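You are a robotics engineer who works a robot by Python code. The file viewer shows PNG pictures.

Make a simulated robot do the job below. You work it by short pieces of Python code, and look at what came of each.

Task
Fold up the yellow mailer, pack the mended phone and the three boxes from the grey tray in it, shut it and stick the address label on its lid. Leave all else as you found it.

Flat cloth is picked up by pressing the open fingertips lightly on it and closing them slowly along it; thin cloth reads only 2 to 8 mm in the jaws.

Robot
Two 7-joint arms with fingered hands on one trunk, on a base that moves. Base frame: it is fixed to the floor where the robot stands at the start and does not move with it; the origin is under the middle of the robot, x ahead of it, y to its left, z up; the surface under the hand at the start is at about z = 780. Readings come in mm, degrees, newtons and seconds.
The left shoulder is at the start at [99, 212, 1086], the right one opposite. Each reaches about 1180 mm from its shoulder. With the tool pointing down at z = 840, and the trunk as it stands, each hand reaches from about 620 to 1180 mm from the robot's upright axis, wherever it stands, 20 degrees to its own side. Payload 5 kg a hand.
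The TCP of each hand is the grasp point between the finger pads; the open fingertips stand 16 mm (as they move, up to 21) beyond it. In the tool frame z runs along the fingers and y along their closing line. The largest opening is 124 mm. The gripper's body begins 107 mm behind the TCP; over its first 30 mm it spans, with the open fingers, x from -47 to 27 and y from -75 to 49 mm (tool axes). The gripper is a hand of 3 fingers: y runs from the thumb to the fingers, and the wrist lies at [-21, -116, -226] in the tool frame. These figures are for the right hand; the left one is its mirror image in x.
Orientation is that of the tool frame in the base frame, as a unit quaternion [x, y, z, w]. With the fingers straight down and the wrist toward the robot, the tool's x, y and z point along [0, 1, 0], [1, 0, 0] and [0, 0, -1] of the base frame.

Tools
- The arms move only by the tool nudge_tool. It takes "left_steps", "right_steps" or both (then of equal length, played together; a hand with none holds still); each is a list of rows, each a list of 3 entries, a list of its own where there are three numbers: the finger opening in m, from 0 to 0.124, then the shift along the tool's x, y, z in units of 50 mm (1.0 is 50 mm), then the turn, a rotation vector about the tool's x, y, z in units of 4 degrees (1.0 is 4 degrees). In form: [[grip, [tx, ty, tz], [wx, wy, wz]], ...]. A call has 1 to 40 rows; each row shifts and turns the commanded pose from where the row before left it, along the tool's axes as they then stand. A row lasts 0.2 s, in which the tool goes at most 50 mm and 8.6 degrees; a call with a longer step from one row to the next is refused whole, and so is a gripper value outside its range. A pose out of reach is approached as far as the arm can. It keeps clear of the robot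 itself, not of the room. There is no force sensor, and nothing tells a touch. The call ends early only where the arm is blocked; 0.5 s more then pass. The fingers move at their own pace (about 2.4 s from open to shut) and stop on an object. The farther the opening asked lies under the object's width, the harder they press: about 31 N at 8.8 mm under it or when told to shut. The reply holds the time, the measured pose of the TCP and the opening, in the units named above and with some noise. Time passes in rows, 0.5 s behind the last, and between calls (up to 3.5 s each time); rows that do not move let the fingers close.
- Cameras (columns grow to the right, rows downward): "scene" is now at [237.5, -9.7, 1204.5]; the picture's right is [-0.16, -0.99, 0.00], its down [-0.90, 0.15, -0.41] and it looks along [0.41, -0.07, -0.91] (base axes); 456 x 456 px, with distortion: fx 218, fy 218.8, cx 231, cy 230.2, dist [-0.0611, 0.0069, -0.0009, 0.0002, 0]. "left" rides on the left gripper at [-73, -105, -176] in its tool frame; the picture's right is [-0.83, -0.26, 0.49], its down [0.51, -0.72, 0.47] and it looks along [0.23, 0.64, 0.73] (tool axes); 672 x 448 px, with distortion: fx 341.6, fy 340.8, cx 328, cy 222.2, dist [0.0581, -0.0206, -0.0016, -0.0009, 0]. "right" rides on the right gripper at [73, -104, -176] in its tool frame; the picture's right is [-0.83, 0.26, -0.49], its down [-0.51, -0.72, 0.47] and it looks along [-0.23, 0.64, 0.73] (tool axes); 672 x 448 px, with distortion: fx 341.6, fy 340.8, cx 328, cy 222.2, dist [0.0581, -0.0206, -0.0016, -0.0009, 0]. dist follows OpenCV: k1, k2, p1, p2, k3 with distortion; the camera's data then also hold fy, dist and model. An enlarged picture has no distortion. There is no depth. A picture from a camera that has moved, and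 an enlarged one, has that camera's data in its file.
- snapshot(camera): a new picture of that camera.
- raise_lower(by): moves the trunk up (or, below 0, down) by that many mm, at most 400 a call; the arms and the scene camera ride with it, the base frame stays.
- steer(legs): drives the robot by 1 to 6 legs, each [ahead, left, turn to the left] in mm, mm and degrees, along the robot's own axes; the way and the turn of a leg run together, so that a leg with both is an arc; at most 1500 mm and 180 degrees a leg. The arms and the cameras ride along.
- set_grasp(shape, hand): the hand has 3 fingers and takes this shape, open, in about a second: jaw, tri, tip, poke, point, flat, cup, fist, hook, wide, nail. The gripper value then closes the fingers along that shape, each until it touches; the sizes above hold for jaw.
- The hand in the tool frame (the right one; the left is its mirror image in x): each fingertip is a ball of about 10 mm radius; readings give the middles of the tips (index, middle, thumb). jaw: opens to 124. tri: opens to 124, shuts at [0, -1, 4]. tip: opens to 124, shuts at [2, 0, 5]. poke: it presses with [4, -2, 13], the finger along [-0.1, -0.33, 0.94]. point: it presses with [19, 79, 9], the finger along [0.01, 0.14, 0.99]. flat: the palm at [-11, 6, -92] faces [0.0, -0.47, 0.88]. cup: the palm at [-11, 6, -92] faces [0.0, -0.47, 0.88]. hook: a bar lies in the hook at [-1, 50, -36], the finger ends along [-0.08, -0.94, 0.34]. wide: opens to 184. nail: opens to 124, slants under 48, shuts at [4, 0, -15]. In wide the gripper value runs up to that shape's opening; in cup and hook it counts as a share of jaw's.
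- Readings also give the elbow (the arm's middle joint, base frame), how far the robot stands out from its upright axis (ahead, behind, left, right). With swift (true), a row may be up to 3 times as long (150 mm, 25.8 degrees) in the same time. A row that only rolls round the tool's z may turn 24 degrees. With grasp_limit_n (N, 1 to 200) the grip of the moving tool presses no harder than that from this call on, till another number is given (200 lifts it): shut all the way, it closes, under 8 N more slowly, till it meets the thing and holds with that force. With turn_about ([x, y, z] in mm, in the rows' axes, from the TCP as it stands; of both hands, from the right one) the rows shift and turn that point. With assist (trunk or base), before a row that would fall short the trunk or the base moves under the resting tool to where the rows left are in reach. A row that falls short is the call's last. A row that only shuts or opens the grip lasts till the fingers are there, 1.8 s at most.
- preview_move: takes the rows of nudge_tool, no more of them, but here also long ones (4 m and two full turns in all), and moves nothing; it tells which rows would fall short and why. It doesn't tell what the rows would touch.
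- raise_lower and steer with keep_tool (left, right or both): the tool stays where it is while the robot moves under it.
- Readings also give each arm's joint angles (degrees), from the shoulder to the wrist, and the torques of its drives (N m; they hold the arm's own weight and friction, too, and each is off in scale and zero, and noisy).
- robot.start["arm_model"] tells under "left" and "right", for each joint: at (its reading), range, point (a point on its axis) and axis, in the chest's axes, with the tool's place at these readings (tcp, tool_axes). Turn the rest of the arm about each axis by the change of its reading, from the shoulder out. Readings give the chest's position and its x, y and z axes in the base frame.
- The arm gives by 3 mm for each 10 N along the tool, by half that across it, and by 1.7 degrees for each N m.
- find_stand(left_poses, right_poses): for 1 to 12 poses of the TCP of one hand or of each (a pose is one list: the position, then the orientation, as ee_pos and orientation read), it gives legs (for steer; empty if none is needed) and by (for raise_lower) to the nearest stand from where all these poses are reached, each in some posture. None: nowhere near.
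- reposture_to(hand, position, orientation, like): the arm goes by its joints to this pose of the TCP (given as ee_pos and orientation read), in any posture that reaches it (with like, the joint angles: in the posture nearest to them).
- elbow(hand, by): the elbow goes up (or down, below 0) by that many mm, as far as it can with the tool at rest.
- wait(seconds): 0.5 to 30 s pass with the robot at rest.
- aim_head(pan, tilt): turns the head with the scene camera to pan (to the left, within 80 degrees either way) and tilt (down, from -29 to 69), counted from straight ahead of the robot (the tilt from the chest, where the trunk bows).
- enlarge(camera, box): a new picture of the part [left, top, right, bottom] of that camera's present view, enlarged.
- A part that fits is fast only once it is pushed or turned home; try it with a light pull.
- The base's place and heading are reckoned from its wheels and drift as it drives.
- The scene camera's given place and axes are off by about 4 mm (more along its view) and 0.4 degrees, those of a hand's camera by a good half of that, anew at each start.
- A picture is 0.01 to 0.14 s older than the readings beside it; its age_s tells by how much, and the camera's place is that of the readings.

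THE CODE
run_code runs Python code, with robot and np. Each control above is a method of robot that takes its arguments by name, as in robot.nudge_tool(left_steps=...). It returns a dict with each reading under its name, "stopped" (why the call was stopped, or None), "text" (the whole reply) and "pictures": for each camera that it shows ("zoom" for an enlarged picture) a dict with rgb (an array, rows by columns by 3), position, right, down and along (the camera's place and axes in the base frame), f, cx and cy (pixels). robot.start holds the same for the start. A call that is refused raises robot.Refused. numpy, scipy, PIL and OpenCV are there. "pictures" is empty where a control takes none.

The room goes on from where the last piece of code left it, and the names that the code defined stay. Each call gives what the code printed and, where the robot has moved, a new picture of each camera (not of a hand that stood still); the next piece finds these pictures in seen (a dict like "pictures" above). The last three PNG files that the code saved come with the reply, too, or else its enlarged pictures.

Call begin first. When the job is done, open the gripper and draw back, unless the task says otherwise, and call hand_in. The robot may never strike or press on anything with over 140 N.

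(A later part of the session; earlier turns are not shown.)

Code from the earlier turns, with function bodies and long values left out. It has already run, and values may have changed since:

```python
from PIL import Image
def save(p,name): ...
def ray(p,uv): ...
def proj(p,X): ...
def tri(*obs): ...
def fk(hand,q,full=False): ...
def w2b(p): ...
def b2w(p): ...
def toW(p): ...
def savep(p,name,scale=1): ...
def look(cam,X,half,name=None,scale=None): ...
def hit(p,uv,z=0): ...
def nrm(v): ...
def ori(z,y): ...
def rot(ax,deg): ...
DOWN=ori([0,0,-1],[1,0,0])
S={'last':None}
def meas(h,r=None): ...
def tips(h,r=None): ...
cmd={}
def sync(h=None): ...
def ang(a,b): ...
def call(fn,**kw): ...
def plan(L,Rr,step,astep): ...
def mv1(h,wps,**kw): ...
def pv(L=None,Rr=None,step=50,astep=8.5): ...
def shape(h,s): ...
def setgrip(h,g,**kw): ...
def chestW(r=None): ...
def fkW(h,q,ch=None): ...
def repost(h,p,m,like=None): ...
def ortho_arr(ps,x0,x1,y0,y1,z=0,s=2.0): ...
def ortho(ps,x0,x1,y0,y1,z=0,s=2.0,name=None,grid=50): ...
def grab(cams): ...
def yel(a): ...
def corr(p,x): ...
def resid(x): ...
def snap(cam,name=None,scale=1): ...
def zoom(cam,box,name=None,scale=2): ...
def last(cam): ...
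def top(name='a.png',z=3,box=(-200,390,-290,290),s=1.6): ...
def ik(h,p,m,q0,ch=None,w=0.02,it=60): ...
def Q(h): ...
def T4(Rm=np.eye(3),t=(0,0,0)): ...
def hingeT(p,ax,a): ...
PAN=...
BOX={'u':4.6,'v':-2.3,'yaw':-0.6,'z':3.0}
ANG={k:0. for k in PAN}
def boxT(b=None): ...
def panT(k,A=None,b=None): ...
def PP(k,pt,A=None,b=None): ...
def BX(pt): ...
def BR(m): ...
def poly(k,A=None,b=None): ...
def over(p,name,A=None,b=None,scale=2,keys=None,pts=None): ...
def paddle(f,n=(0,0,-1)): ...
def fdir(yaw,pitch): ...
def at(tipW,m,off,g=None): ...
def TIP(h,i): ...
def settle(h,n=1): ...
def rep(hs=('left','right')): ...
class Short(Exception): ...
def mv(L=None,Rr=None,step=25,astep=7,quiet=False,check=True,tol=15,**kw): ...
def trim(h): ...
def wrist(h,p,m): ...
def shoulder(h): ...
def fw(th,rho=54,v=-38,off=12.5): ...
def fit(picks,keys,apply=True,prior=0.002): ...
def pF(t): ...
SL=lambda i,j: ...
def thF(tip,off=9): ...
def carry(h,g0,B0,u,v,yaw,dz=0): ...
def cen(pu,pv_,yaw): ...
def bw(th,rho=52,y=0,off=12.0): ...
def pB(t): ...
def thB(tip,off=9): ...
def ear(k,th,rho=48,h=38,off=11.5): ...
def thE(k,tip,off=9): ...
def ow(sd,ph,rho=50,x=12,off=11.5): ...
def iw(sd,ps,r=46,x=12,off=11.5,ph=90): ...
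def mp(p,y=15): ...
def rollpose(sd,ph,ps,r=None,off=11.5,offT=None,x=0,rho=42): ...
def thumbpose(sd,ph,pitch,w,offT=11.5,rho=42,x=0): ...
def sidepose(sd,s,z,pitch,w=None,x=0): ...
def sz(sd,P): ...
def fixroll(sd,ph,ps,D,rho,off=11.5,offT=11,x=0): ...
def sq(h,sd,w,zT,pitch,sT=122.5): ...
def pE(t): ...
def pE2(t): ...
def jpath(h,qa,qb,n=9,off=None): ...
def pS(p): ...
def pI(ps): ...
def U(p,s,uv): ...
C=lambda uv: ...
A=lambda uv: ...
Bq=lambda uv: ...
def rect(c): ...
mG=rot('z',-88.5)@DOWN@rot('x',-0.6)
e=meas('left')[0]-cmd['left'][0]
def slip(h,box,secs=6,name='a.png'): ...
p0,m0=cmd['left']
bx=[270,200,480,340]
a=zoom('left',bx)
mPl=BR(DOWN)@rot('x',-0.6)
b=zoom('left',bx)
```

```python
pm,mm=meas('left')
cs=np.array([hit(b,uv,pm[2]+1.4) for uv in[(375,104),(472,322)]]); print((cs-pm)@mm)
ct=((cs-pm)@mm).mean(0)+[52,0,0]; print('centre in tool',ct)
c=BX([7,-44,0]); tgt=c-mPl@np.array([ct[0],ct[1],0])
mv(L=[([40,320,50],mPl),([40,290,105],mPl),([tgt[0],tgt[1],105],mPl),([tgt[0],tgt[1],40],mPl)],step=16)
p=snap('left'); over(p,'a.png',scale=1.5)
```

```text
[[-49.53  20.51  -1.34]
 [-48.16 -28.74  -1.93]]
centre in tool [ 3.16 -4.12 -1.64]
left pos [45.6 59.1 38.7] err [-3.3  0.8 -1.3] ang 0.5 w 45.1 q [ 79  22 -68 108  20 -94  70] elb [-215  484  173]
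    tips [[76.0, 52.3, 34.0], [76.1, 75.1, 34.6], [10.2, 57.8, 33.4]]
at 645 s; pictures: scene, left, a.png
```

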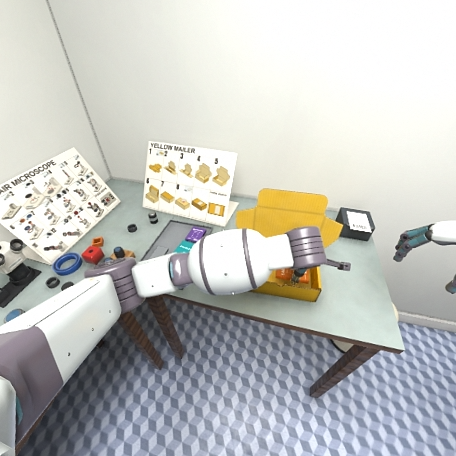

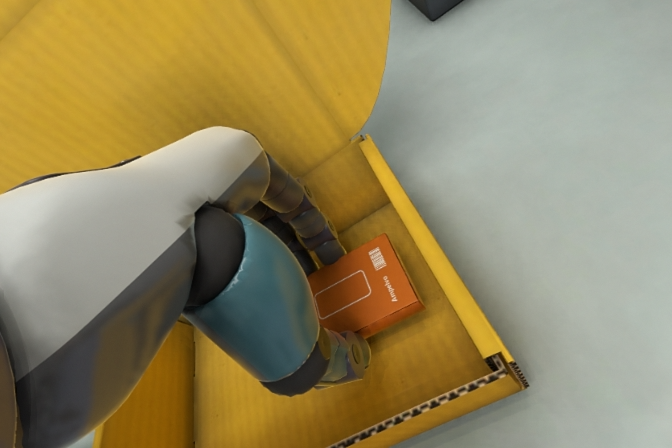

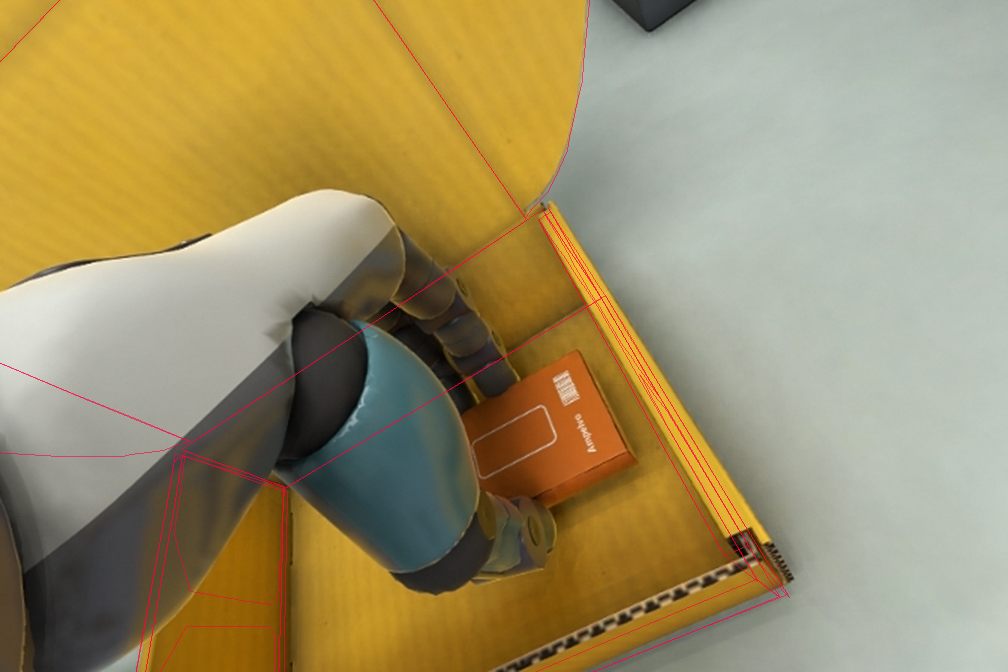

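```python
mv(L=[([tgt[0],tgt[1],18.5],mPl)],step=5)
mv(L=[(None,None,57)],quiet=True); call('wait',seconds=0.5)
mv(L=[([tgt[0]-4,tgt[1],110],mPl)],step=15,quiet=True)
p=snap('left'); over(p,'a.png',scale=1.5)
mG=rot('z',-93.1)@DOWN@rot('x',-0.6)
mv(L=[([40,320,110],mPl),([110,430,100],rot('z',-60)@DOWN),([153,449,70],mG,62)]); call('wait',seconds=0.8); trim('left')
mv(L=[([153,449,40],mG)],step=12); print(S['last']['left_fingertips'])
p=look('left',[150,440,15],70,'b.png')
```

```text
left pos [44.9 58.1 19.9] err [-4.  -0.2  1.4] ang 0.6 w 45.1 q [ 78  22 -69 107  19 -92  71] elb [-224  484  167]
    tips [[75.3, 51.2, 15.3], [75.6, 74.0, 15.8], [9.5, 57.0, 14.5]]
left pos [151.  449.2  69.5] err [-2.   0.2 -0.5] ang 0.5 w 60.0 q [ 87  44 -55  67 102 -85 -79] elb [-253  649  284]
    tips [[139.5, 408.9, 65.8], [163.9, 407.7, 64.9], [153.9, 489.6, 64.8]]
left pos [153.5 449.9  70. ] err [0.5 0.9 0. ] ang 0.4 w 60.0 q [ 88  44 -55  66 102 -85 -79] elb [-254  648  287]
    tips [[142.0, 409.7, 66.2], [166.4, 408.5, 65.3], [156.4, 490.4, 65.4]]
left pos [154.5 449.3  39.6] err [ 1.5  0.3 -0.4] ang 0.3 w 60.0 q [ 86  43 -54  65 102 -84 -81] elb [-255  643  275]
    tips [[143.1, 409.0, 35.9], [167.6, 407.9, 35.0], [157.1, 489.7, 34.9]]
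[[-9.1, 40.8, 4.3], [15.4, 40.5, 5.2], [0.4, -40.6, 4.1]]
at 659 s; pictures: scene, left, a.png, b.png
```

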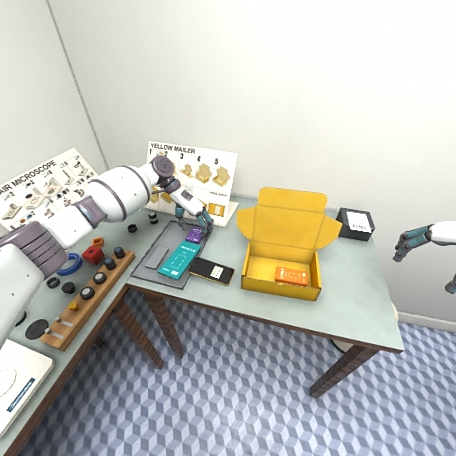

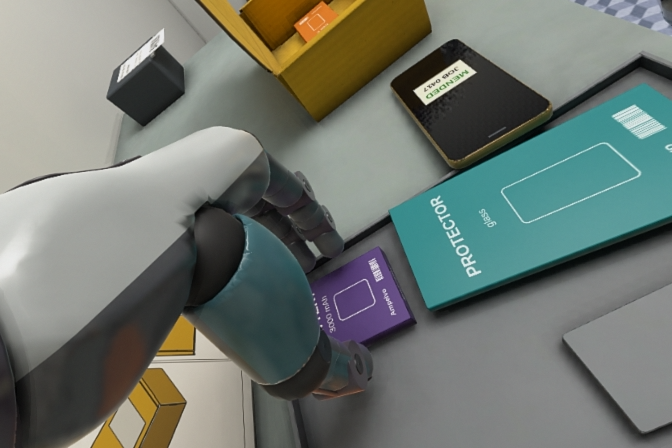

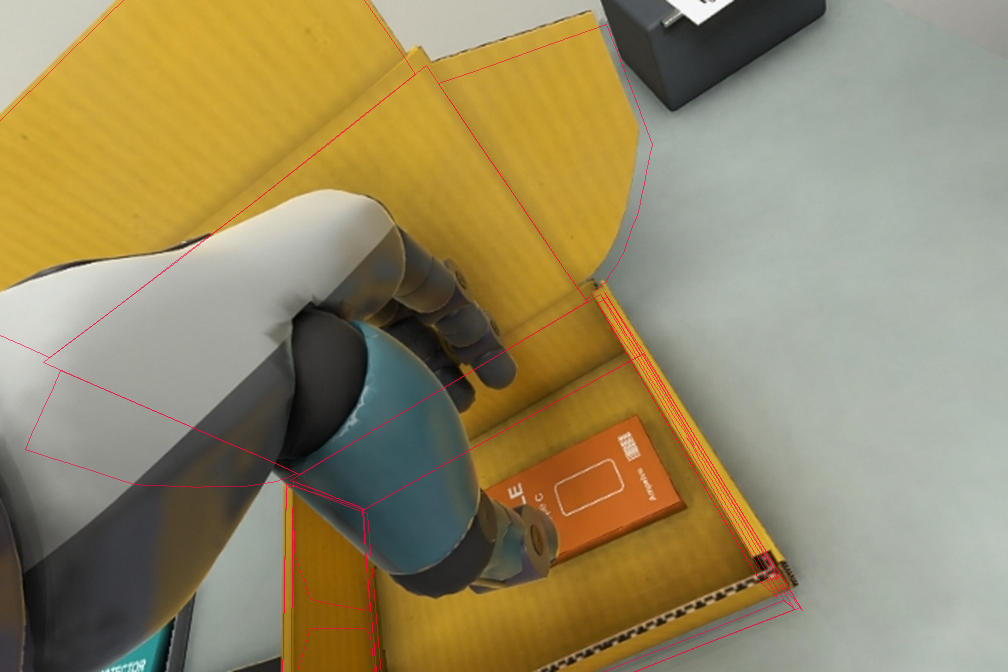

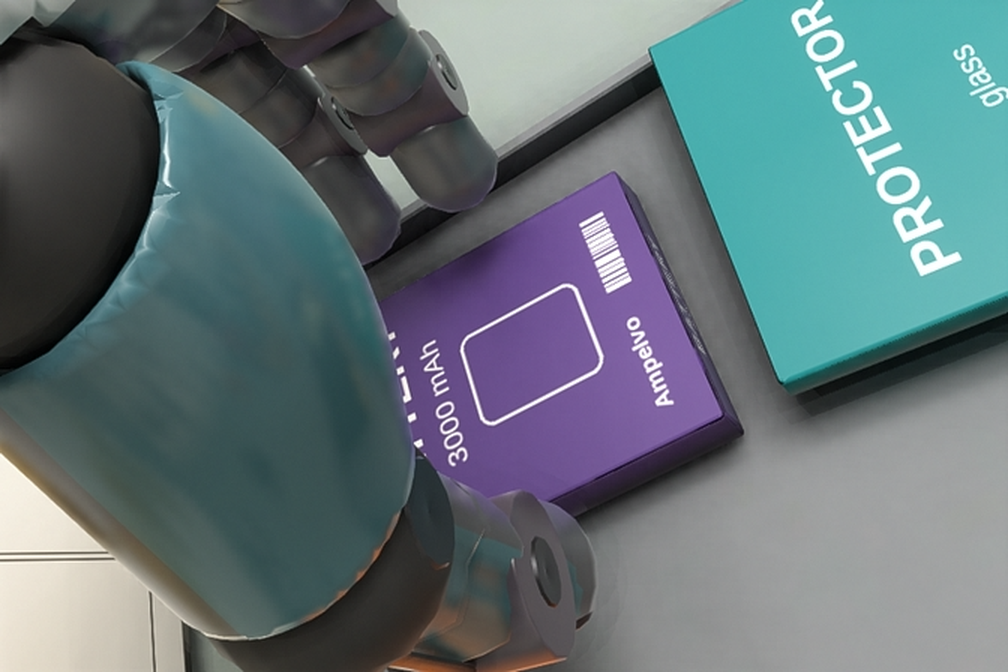

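```python
mv(L=[([153,449,18.3],mG)],step=4)
mv(L=[(None,None,36)],grasp_limit_n=15,quiet=True); call('wait',seconds=1); rep(['left'])
p0,m0=cmd['left']; gz=meas('left')[0][2]
mv(L=[(p0+[0,0,26],m0)],step=5,quiet=True)
a=zoom('left',bx)
p3=look('scene',[30,110,60],170); over(p3,'b.png')
mv(L=[([100,460,45],rot('z',-60)@DOWN),([40,440,45],mPl)],step=14,astep=5)
b=zoom('left',bx); Image.fromarray(np.vstack([a['rgb'],b['rgb']])).save('a.png')
```

```text
left pos [153.6 448.7  19.3] err [ 0.6 -0.3  1. ] ang 0.3 w 60.7 q [ 85  43 -54  63 101 -83 -82] elb [-254  636  266]
    tips [[144.0, 408.2, 14.2], [166.7, 407.3, 14.7], [156.3, 489.1, 14.6]]
left pos [155.3 449.1  18.6] err [2.3 0.1 0.3] ang 0.6 w 51.9 q [ 85  43 -55  64 101 -83 -82] elb [-254  638  265]
    tips [[143.6, 416.1, 13.1], [168.8, 413.2, 13.6], [156.8, 488.5, 15.8]]
left pos [ 40.7 440.   44.9] err [ 0.7  0.  -0.1] ang 0.3 w 51.4 q [ 66  63 -52 117  38 -66  54] elb [-410  751  278]
    tips [[74.7, 431.4, 39.8], [75.2, 456.8, 40.3], [3.0, 439.3, 41.4]]
at 668 s; pictures: scene, left, b.png, a.png
```

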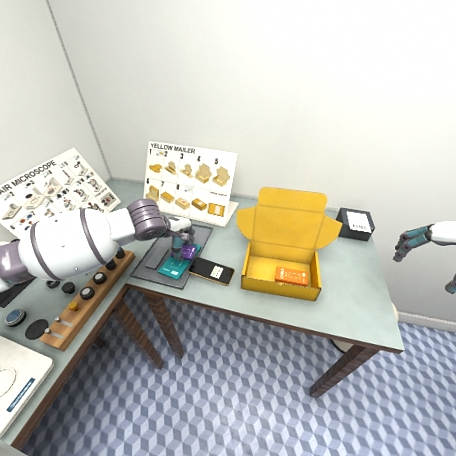

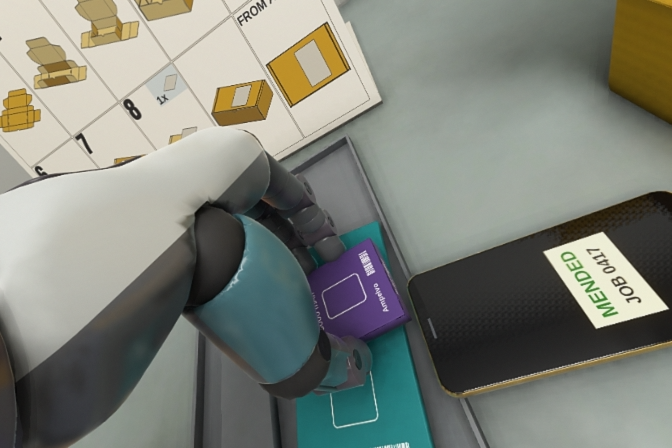

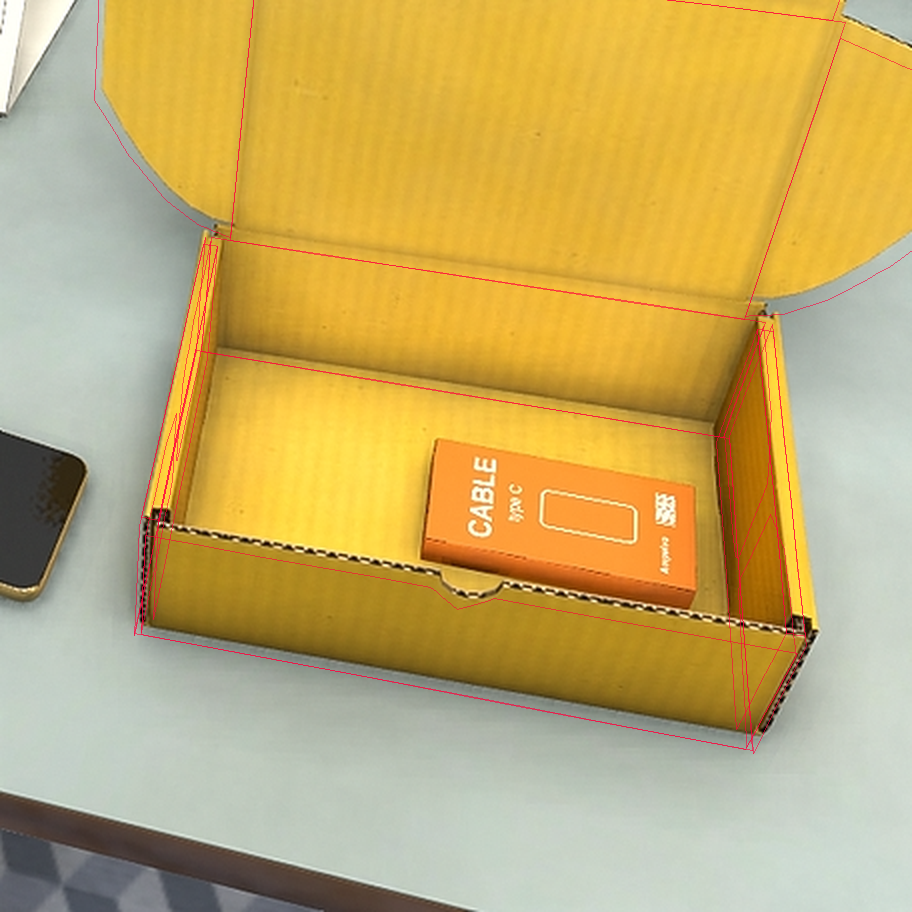

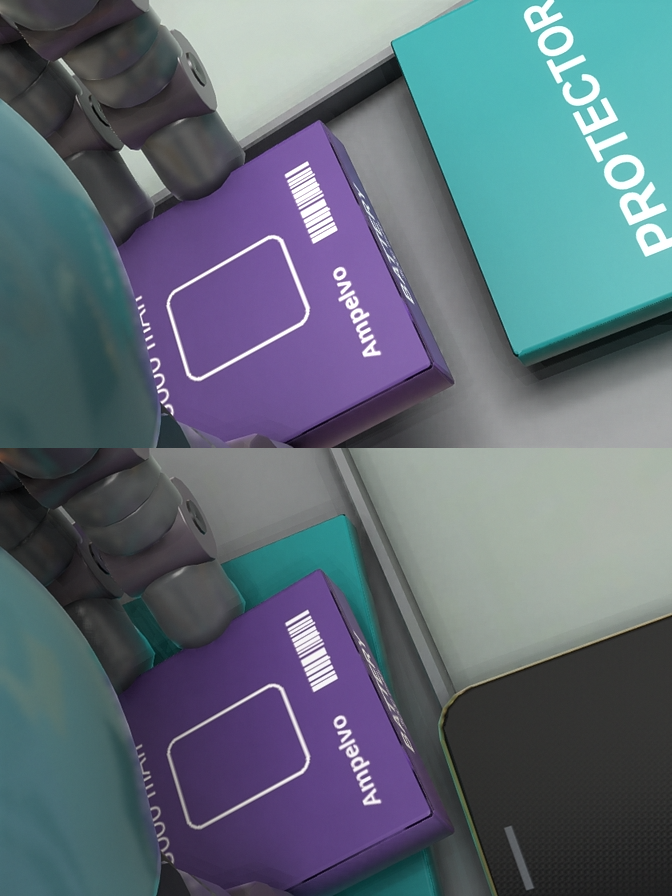

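```python
import inspect
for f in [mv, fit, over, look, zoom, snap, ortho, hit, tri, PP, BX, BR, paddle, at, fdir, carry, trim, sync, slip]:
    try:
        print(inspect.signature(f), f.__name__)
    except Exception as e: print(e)
print(BOX, ANG)
print(meas('left')); print(meas('right'))
print(PAN.keys())
for k,v in PAN.items(): print(k,v)
```

```text
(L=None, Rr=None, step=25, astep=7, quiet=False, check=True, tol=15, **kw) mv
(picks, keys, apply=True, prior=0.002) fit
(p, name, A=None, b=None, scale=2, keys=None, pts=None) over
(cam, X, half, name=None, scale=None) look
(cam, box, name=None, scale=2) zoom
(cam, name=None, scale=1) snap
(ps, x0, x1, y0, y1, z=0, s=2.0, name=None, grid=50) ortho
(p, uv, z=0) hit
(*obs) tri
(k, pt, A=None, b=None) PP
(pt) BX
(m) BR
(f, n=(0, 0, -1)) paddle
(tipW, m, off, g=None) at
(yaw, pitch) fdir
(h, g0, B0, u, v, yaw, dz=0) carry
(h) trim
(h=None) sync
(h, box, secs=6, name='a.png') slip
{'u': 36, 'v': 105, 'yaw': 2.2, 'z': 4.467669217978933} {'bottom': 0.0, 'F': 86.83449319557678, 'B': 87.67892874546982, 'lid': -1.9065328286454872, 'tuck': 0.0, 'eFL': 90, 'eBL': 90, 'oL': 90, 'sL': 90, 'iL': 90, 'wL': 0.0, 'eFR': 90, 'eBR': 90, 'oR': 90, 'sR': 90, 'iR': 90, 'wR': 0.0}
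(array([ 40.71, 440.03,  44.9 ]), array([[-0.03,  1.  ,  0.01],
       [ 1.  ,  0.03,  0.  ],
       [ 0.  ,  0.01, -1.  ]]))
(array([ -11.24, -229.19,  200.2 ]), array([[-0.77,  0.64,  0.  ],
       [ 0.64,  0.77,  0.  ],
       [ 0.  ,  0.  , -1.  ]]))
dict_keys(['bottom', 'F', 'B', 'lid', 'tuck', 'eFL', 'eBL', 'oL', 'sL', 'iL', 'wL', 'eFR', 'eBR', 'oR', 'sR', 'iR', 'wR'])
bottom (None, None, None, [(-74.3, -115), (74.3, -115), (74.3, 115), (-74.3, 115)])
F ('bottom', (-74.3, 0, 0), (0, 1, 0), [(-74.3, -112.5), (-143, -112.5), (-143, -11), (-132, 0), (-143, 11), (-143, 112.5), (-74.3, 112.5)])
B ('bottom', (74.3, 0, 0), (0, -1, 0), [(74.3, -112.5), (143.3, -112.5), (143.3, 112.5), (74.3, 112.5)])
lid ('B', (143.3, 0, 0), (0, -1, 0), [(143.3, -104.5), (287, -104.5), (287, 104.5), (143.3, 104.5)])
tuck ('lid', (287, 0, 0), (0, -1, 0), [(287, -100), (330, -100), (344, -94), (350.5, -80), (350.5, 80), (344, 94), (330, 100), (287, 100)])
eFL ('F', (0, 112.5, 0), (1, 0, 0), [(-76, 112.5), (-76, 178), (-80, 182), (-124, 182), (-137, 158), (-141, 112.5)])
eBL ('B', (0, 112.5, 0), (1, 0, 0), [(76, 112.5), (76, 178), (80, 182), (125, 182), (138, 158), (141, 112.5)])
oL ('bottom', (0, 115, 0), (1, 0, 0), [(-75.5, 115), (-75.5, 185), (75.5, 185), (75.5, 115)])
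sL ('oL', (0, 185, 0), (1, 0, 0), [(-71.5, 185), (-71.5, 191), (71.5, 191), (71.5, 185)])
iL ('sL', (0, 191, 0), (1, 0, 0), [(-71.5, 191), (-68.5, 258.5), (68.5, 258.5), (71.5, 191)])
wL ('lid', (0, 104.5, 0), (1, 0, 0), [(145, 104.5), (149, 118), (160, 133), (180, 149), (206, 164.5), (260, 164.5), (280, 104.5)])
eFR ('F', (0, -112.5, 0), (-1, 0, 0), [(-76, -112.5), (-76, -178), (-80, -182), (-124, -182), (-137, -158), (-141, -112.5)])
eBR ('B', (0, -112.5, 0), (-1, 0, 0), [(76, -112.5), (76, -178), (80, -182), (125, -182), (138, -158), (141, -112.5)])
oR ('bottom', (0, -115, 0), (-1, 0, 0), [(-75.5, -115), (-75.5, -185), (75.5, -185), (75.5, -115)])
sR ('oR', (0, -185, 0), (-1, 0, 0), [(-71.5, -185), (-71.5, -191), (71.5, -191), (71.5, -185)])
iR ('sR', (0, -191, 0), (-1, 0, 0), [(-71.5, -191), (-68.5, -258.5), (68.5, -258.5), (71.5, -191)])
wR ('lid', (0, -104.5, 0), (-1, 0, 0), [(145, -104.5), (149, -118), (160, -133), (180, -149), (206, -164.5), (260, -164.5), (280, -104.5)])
at 668 s; pictures: none, as the robot has not moved
```

```python
BOX.update(u=43,v=102,yaw=3.5)
r=fit([(p3,2,'F',(-143,11),(442,570)),(p3,2,'F',(-143,-11),(503,585)),(p3,2,'B',(143.3,112.5),(216,225)),(p3,2,'B',(143.3,-112.5),(766,305))],['u','v','yaw'])
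print(BOX)
over(p3,'a.png')
s=snap('scene','b.png',2)
l=snap('left','c.png',1.5)
```

```text
{'u': 44.1, 'v': 103.3, 'yaw': 2.9} res [-0.5  0.1  0.3 -1.4  0.1  1.1  0.1  0.5]
{'u': 44.101769482867816, 'v': 103.26938013265487, 'yaw': 2.9357345543271802, 'z': 4.467669217978933}
at 668 s; pictures: a.png, b.png, c.png
```

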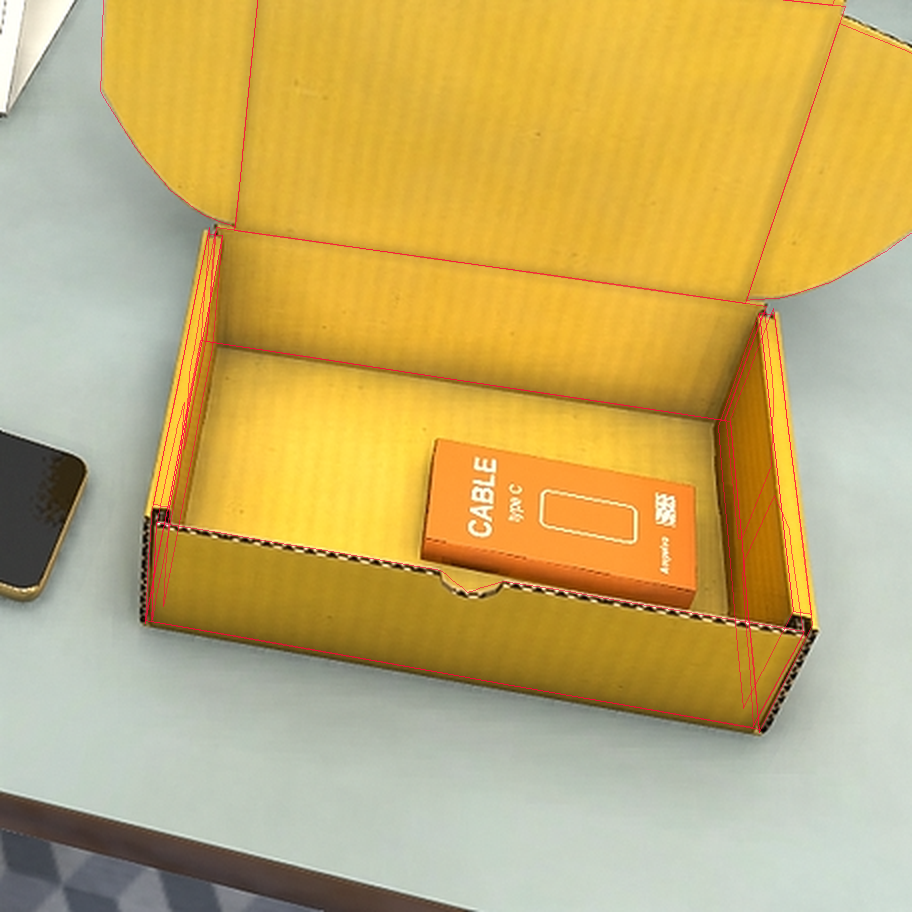

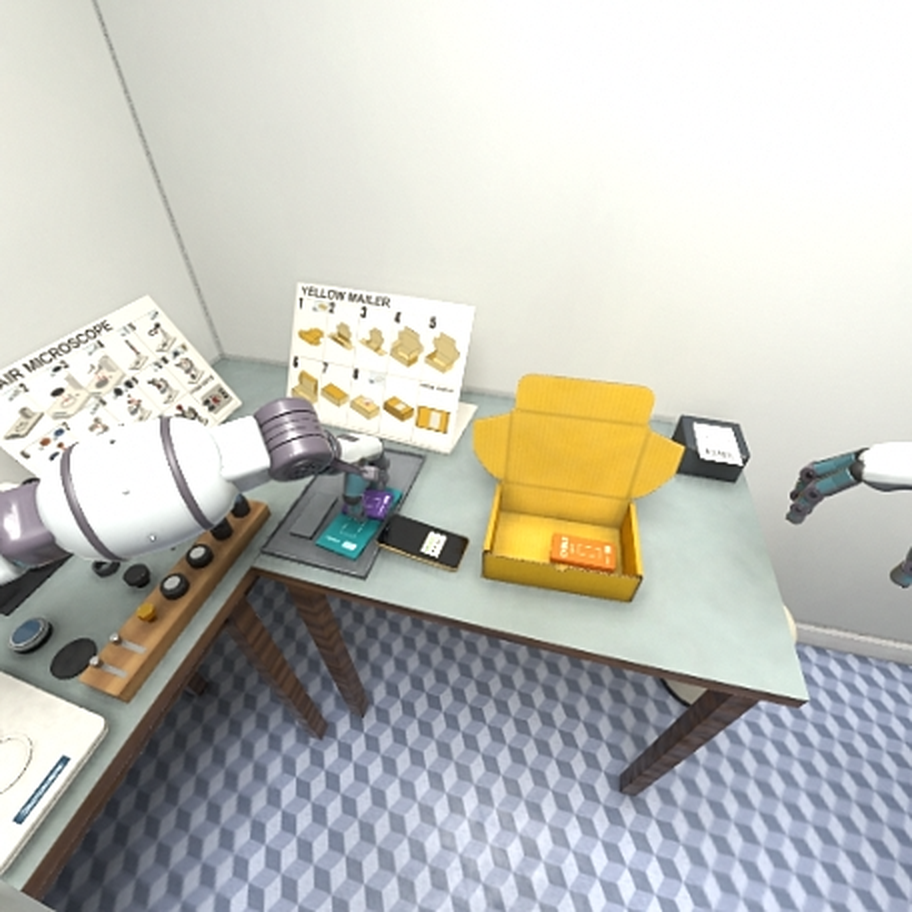

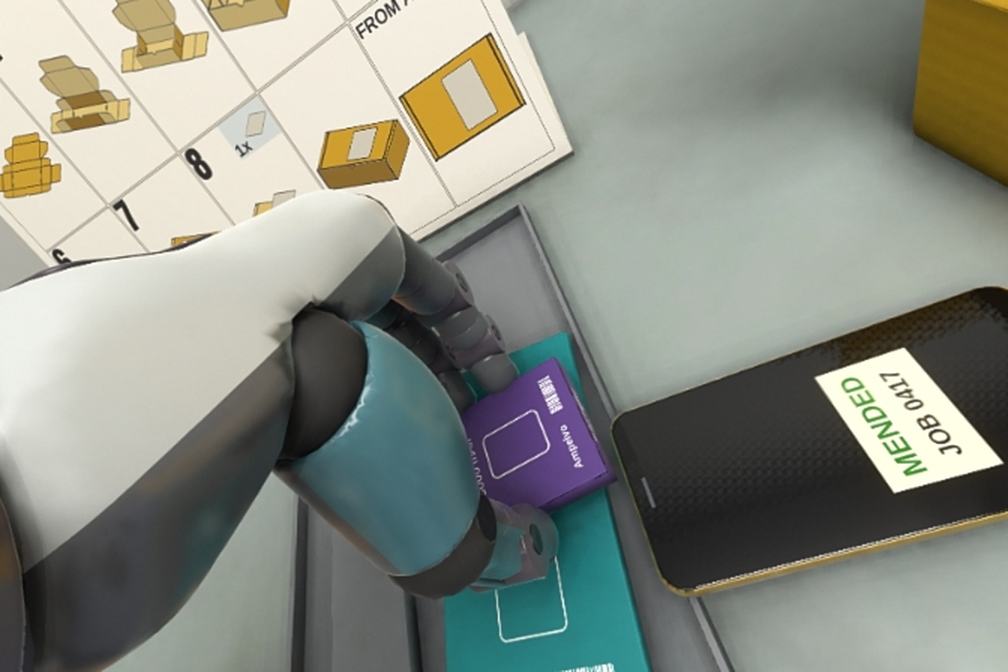

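```python
for px in [(436,439),(696,485),(697,591),(423,539)]:
    X=hit(p3,np.array(px)/2,26); print(X.round(1), (np.linalg.inv(BR(np.eye(3)))@(X-BX((0,0,0)))).round(1))
mPl=BR(DOWN)@rot('x',-0.6)
tg=BX((-2,54,0)); print(tg)
mv(L=[([40,320,50],None,None),([35,290,105],mPl,None),([tg[0],tg[1],105],mPl,None)],step=15)
trim('left')
look('scene',BX((0,40,50)),170,'a.png')
l=snap('left','b.png',1.5)
```

```text
[ 63.9 114.7  26. ] [20.3 10.4 21.5]
[66.7 11.4 26. ] [ 17.8 -92.9  21.5]
[15.1 11.3 26. ] [-33.6 -90.4  21.5]
[ 12.8 114.7  26. ] [-30.7  13.   21.5]
[ 39.34 157.1    4.47]
left pos [ 39.6 157.4 102.2] err [ 0.3  0.4 -2.8] ang 0.2 w 51.4 q [ 79  32 -60 118  26 -96  67] elb [-239  566  197]
    tips [[73.2, 151.3, 97.7], [74.4, 174.1, 97.4], [1.9, 156.2, 98.7]]
left pos [ 38.2 155.6 104.7] err [-1.1 -1.5 -0.3] ang 0.2 w 51.4 q [ 79  32 -60 118  27 -97  67] elb [-238  565  197]
    tips [[71.8, 149.5, 100.2], [73.0, 172.3, 99.9], [0.5, 154.4, 101.2]]
at 674 s; pictures: scene, left, a.png, b.png
```

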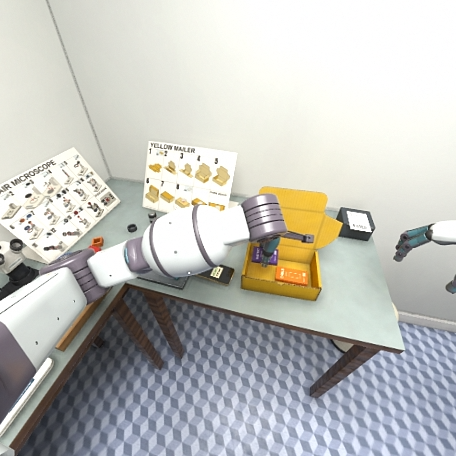

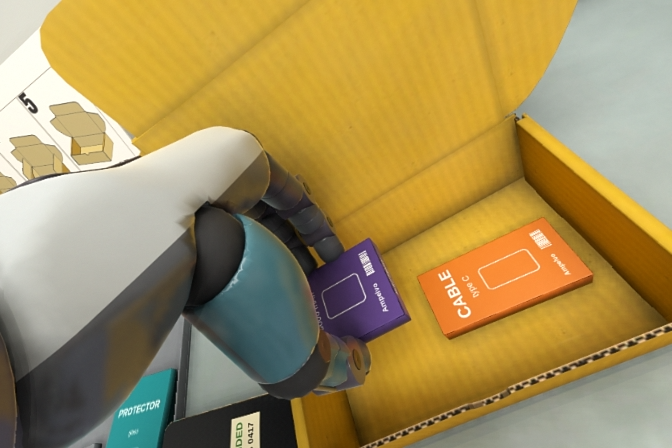

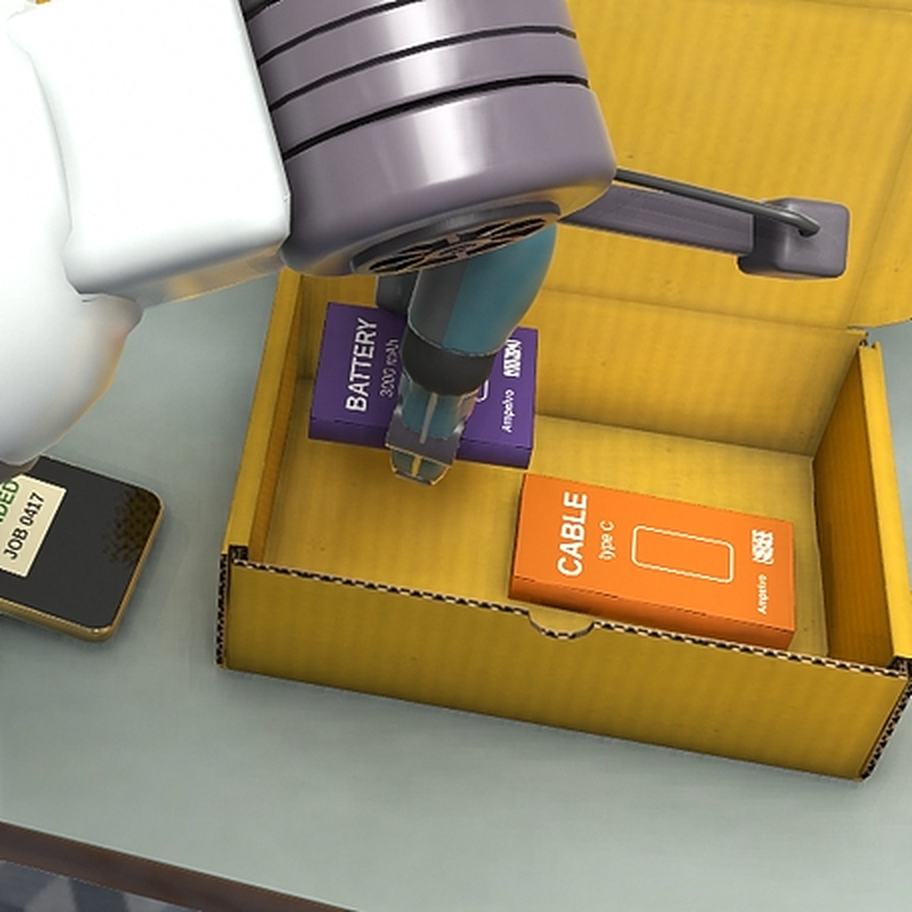

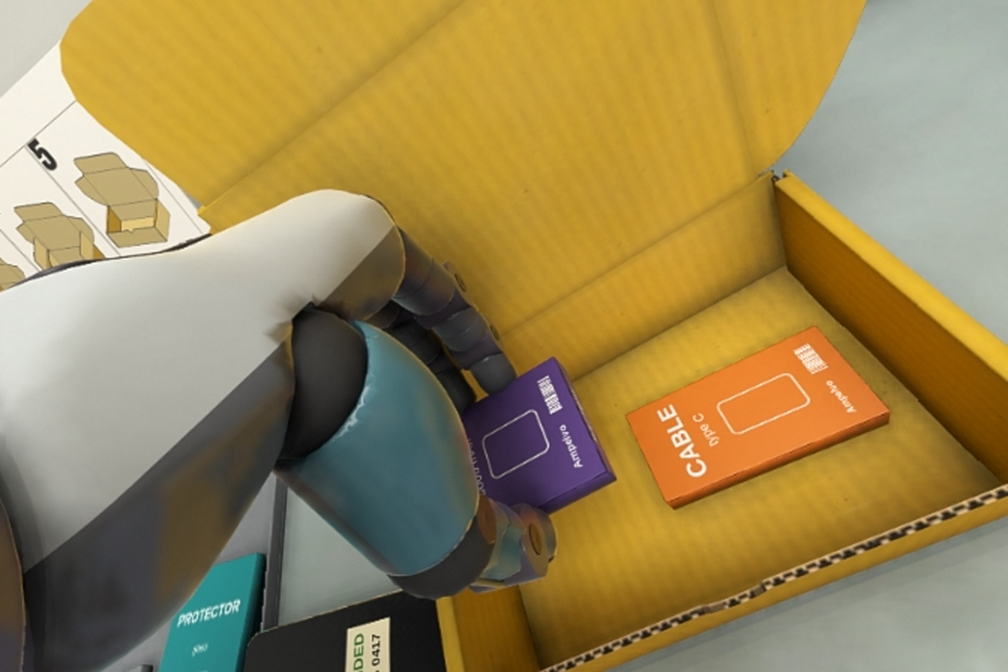

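```python
def toB(X): return np.linalg.inv(BR(np.eye(3)))@(np.array(X)-BX((0,0,0)))
for a,b in [((436,439),(627,413)),((696,485),(816,326)),((697,591),(889,414)),((423,539),(671,499))]:
    X=tri(U(p3,2,a),U(l,1.5,b)); print(X, toB(X[0] if isinstance(X,tuple) else X).round(1))
```

```text
(array([ 72.25, 114.59,  16.6 ]), [0.0, 0.0]) [28.7  9.9 12.1]
(array([69.02, 11.82, 23.52]), [0.6, 0.6]) [ 20.2 -92.6  19.1]
(array([18.2 , 11.74, 22.19]), [0.9, 0.9]) [-30.6 -90.1  17.7]
(array([ 21.2 , 113.51,  14.67]), [1.1, 1.1]) [-22.4  11.4  10.2]
at 674 s; pictures: none, as the robot has not moved
```

```python
tg=BX((-1,56,0))
mv(L=[([tg[0],tg[1],40],mPl,None)],step=15,quiet=True)
mv(L=[([tg[0],tg[1],18.5],mPl,None)],step=5)
look('scene',BX((0,40,50)),170,'a.png')
mv(L=[(None,None,64)]); call('wait',seconds=0.8)
l=snap('left','b.png',1.5)
mv(L=[([tg[0]-3,tg[1],110],mPl,None)],step=15)
p4=look('scene',BX((0,0,50)),170,'c.png')
```

```text
left pos [ 40.4 158.7  18.6] err [ 0.1 -0.5  0.1] ang 0.2 w 51.4 q [ 74  33 -64 114  21 -89  68] elb [-265  569  169]
    tips [[74.0, 152.6, 14.1], [75.2, 175.3, 13.8], [2.6, 157.4, 15.1]]
left pos [ 40.4 158.6  18.7] err [ 0.2 -0.6  0.2] ang 0.2 w 63.5 q [ 74  33 -64 114  21 -89  68] elb [-265  569  169]
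    tips [[81.6, 152.0, 13.7], [80.9, 175.4, 14.1], [-3.1, 157.4, 13.6]]
left pos [ 37.  158.7 111.1] err [-0.3 -0.4  1.1] ang 0.3 w 63.6 q [ 79  32 -60 118  27 -97  66] elb [-239  564  202]
    tips [[78.2, 152.2, 106.2], [78.2, 175.5, 106.4], [-6.1, 157.1, 107.1]]
at 681 s; pictures: scene, left, a.png, b.png, c.png
```

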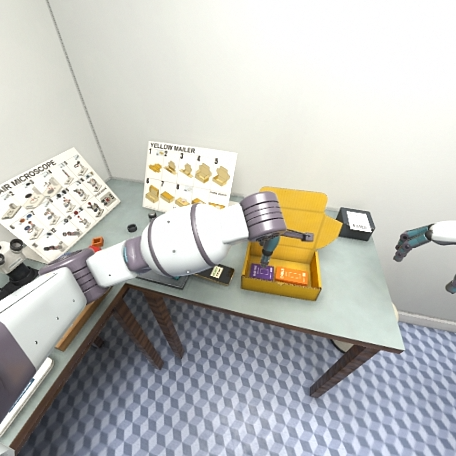

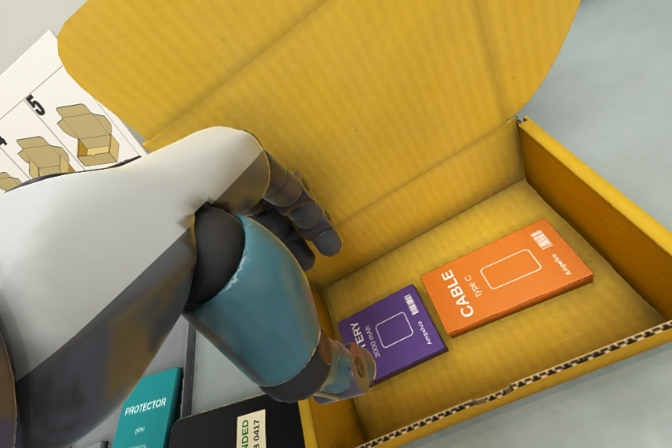

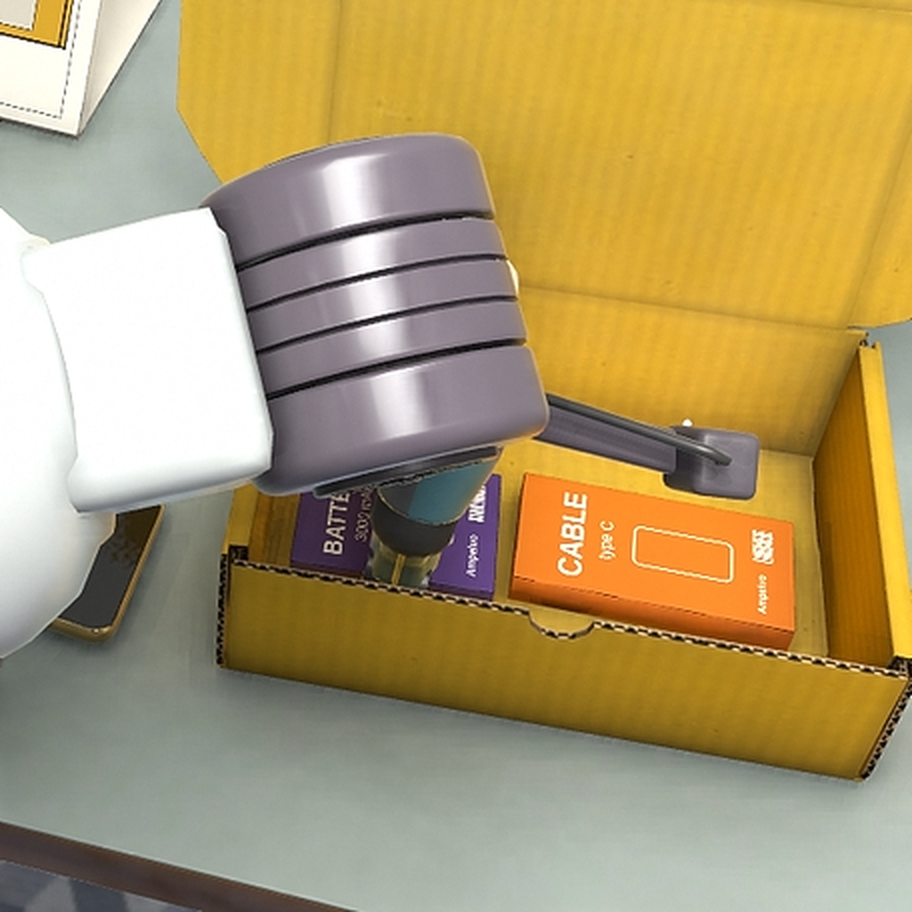

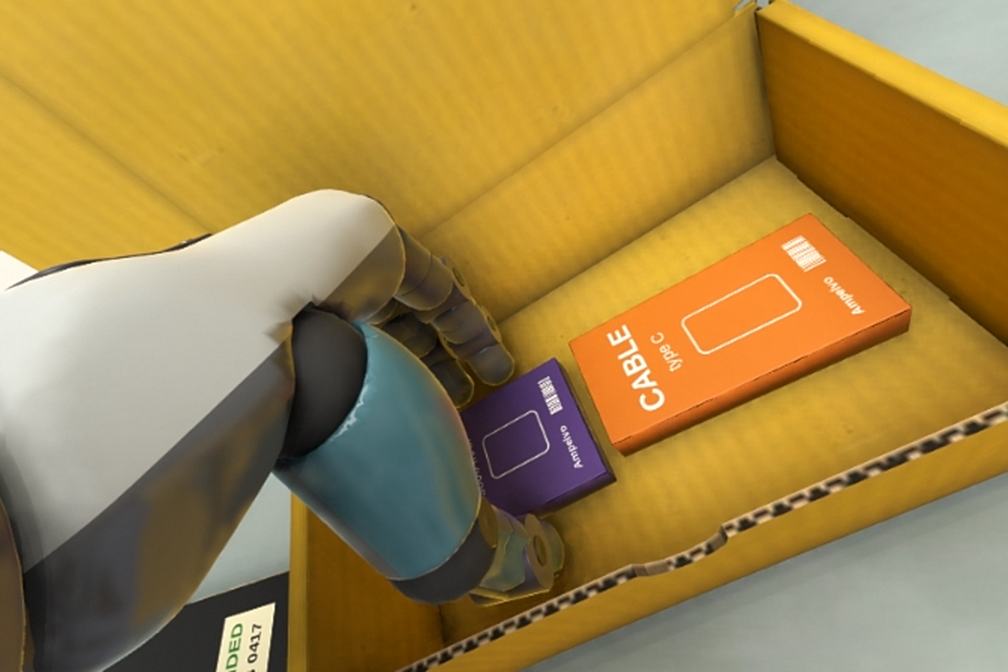

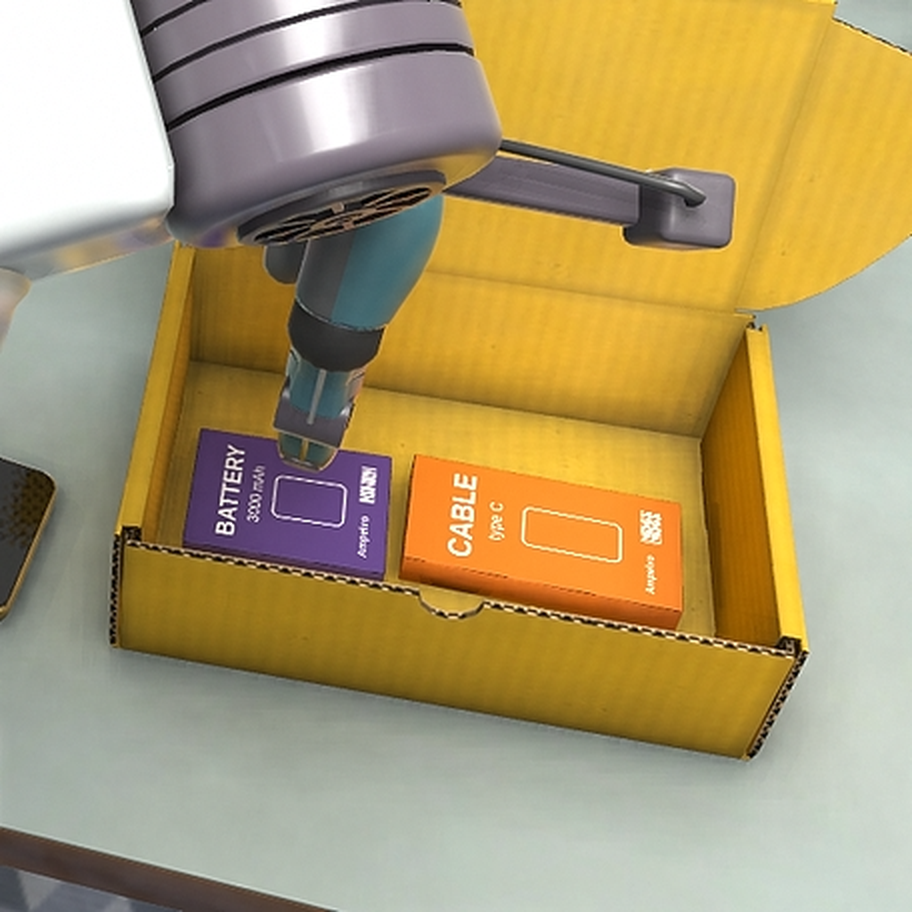

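```python
mPh=rot('z',-5.3)@DOWN
mv(L=[([25,200,115],None,95),([3,334,90],mPh,95)],step=20)
trim('left')
l=snap('left','a.png',1.5)
s=look('scene',[3,328,10],130,'b.png')
ortho([l],-80,100,220,440,z=15,s=4,name='c.png',grid=20)
```

```text
left pos [  1.6 333.3  92.1] err [-1.4 -0.7  2.1] ang 0.2 w 95.6 q [ 71  57 -52 126  38 -78  54] elb [-369  722  255]
    tips [[58.3, 320.0, 86.8], [59.8, 343.3, 86.6], [-56.5, 338.2, 88.5]]
left pos [  4.6 334.6  89.4] err [ 1.6  0.6 -0.6] ang 0.3 w 95.6 q [ 71  57 -53 125  38 -78  54] elb [-367  720  257]
    tips [[61.2, 321.3, 84.1], [62.7, 344.6, 83.9], [-53.5, 339.5, 85.8]]
at 684 s; pictures: scene, left, a.png, b.png, c.png
```

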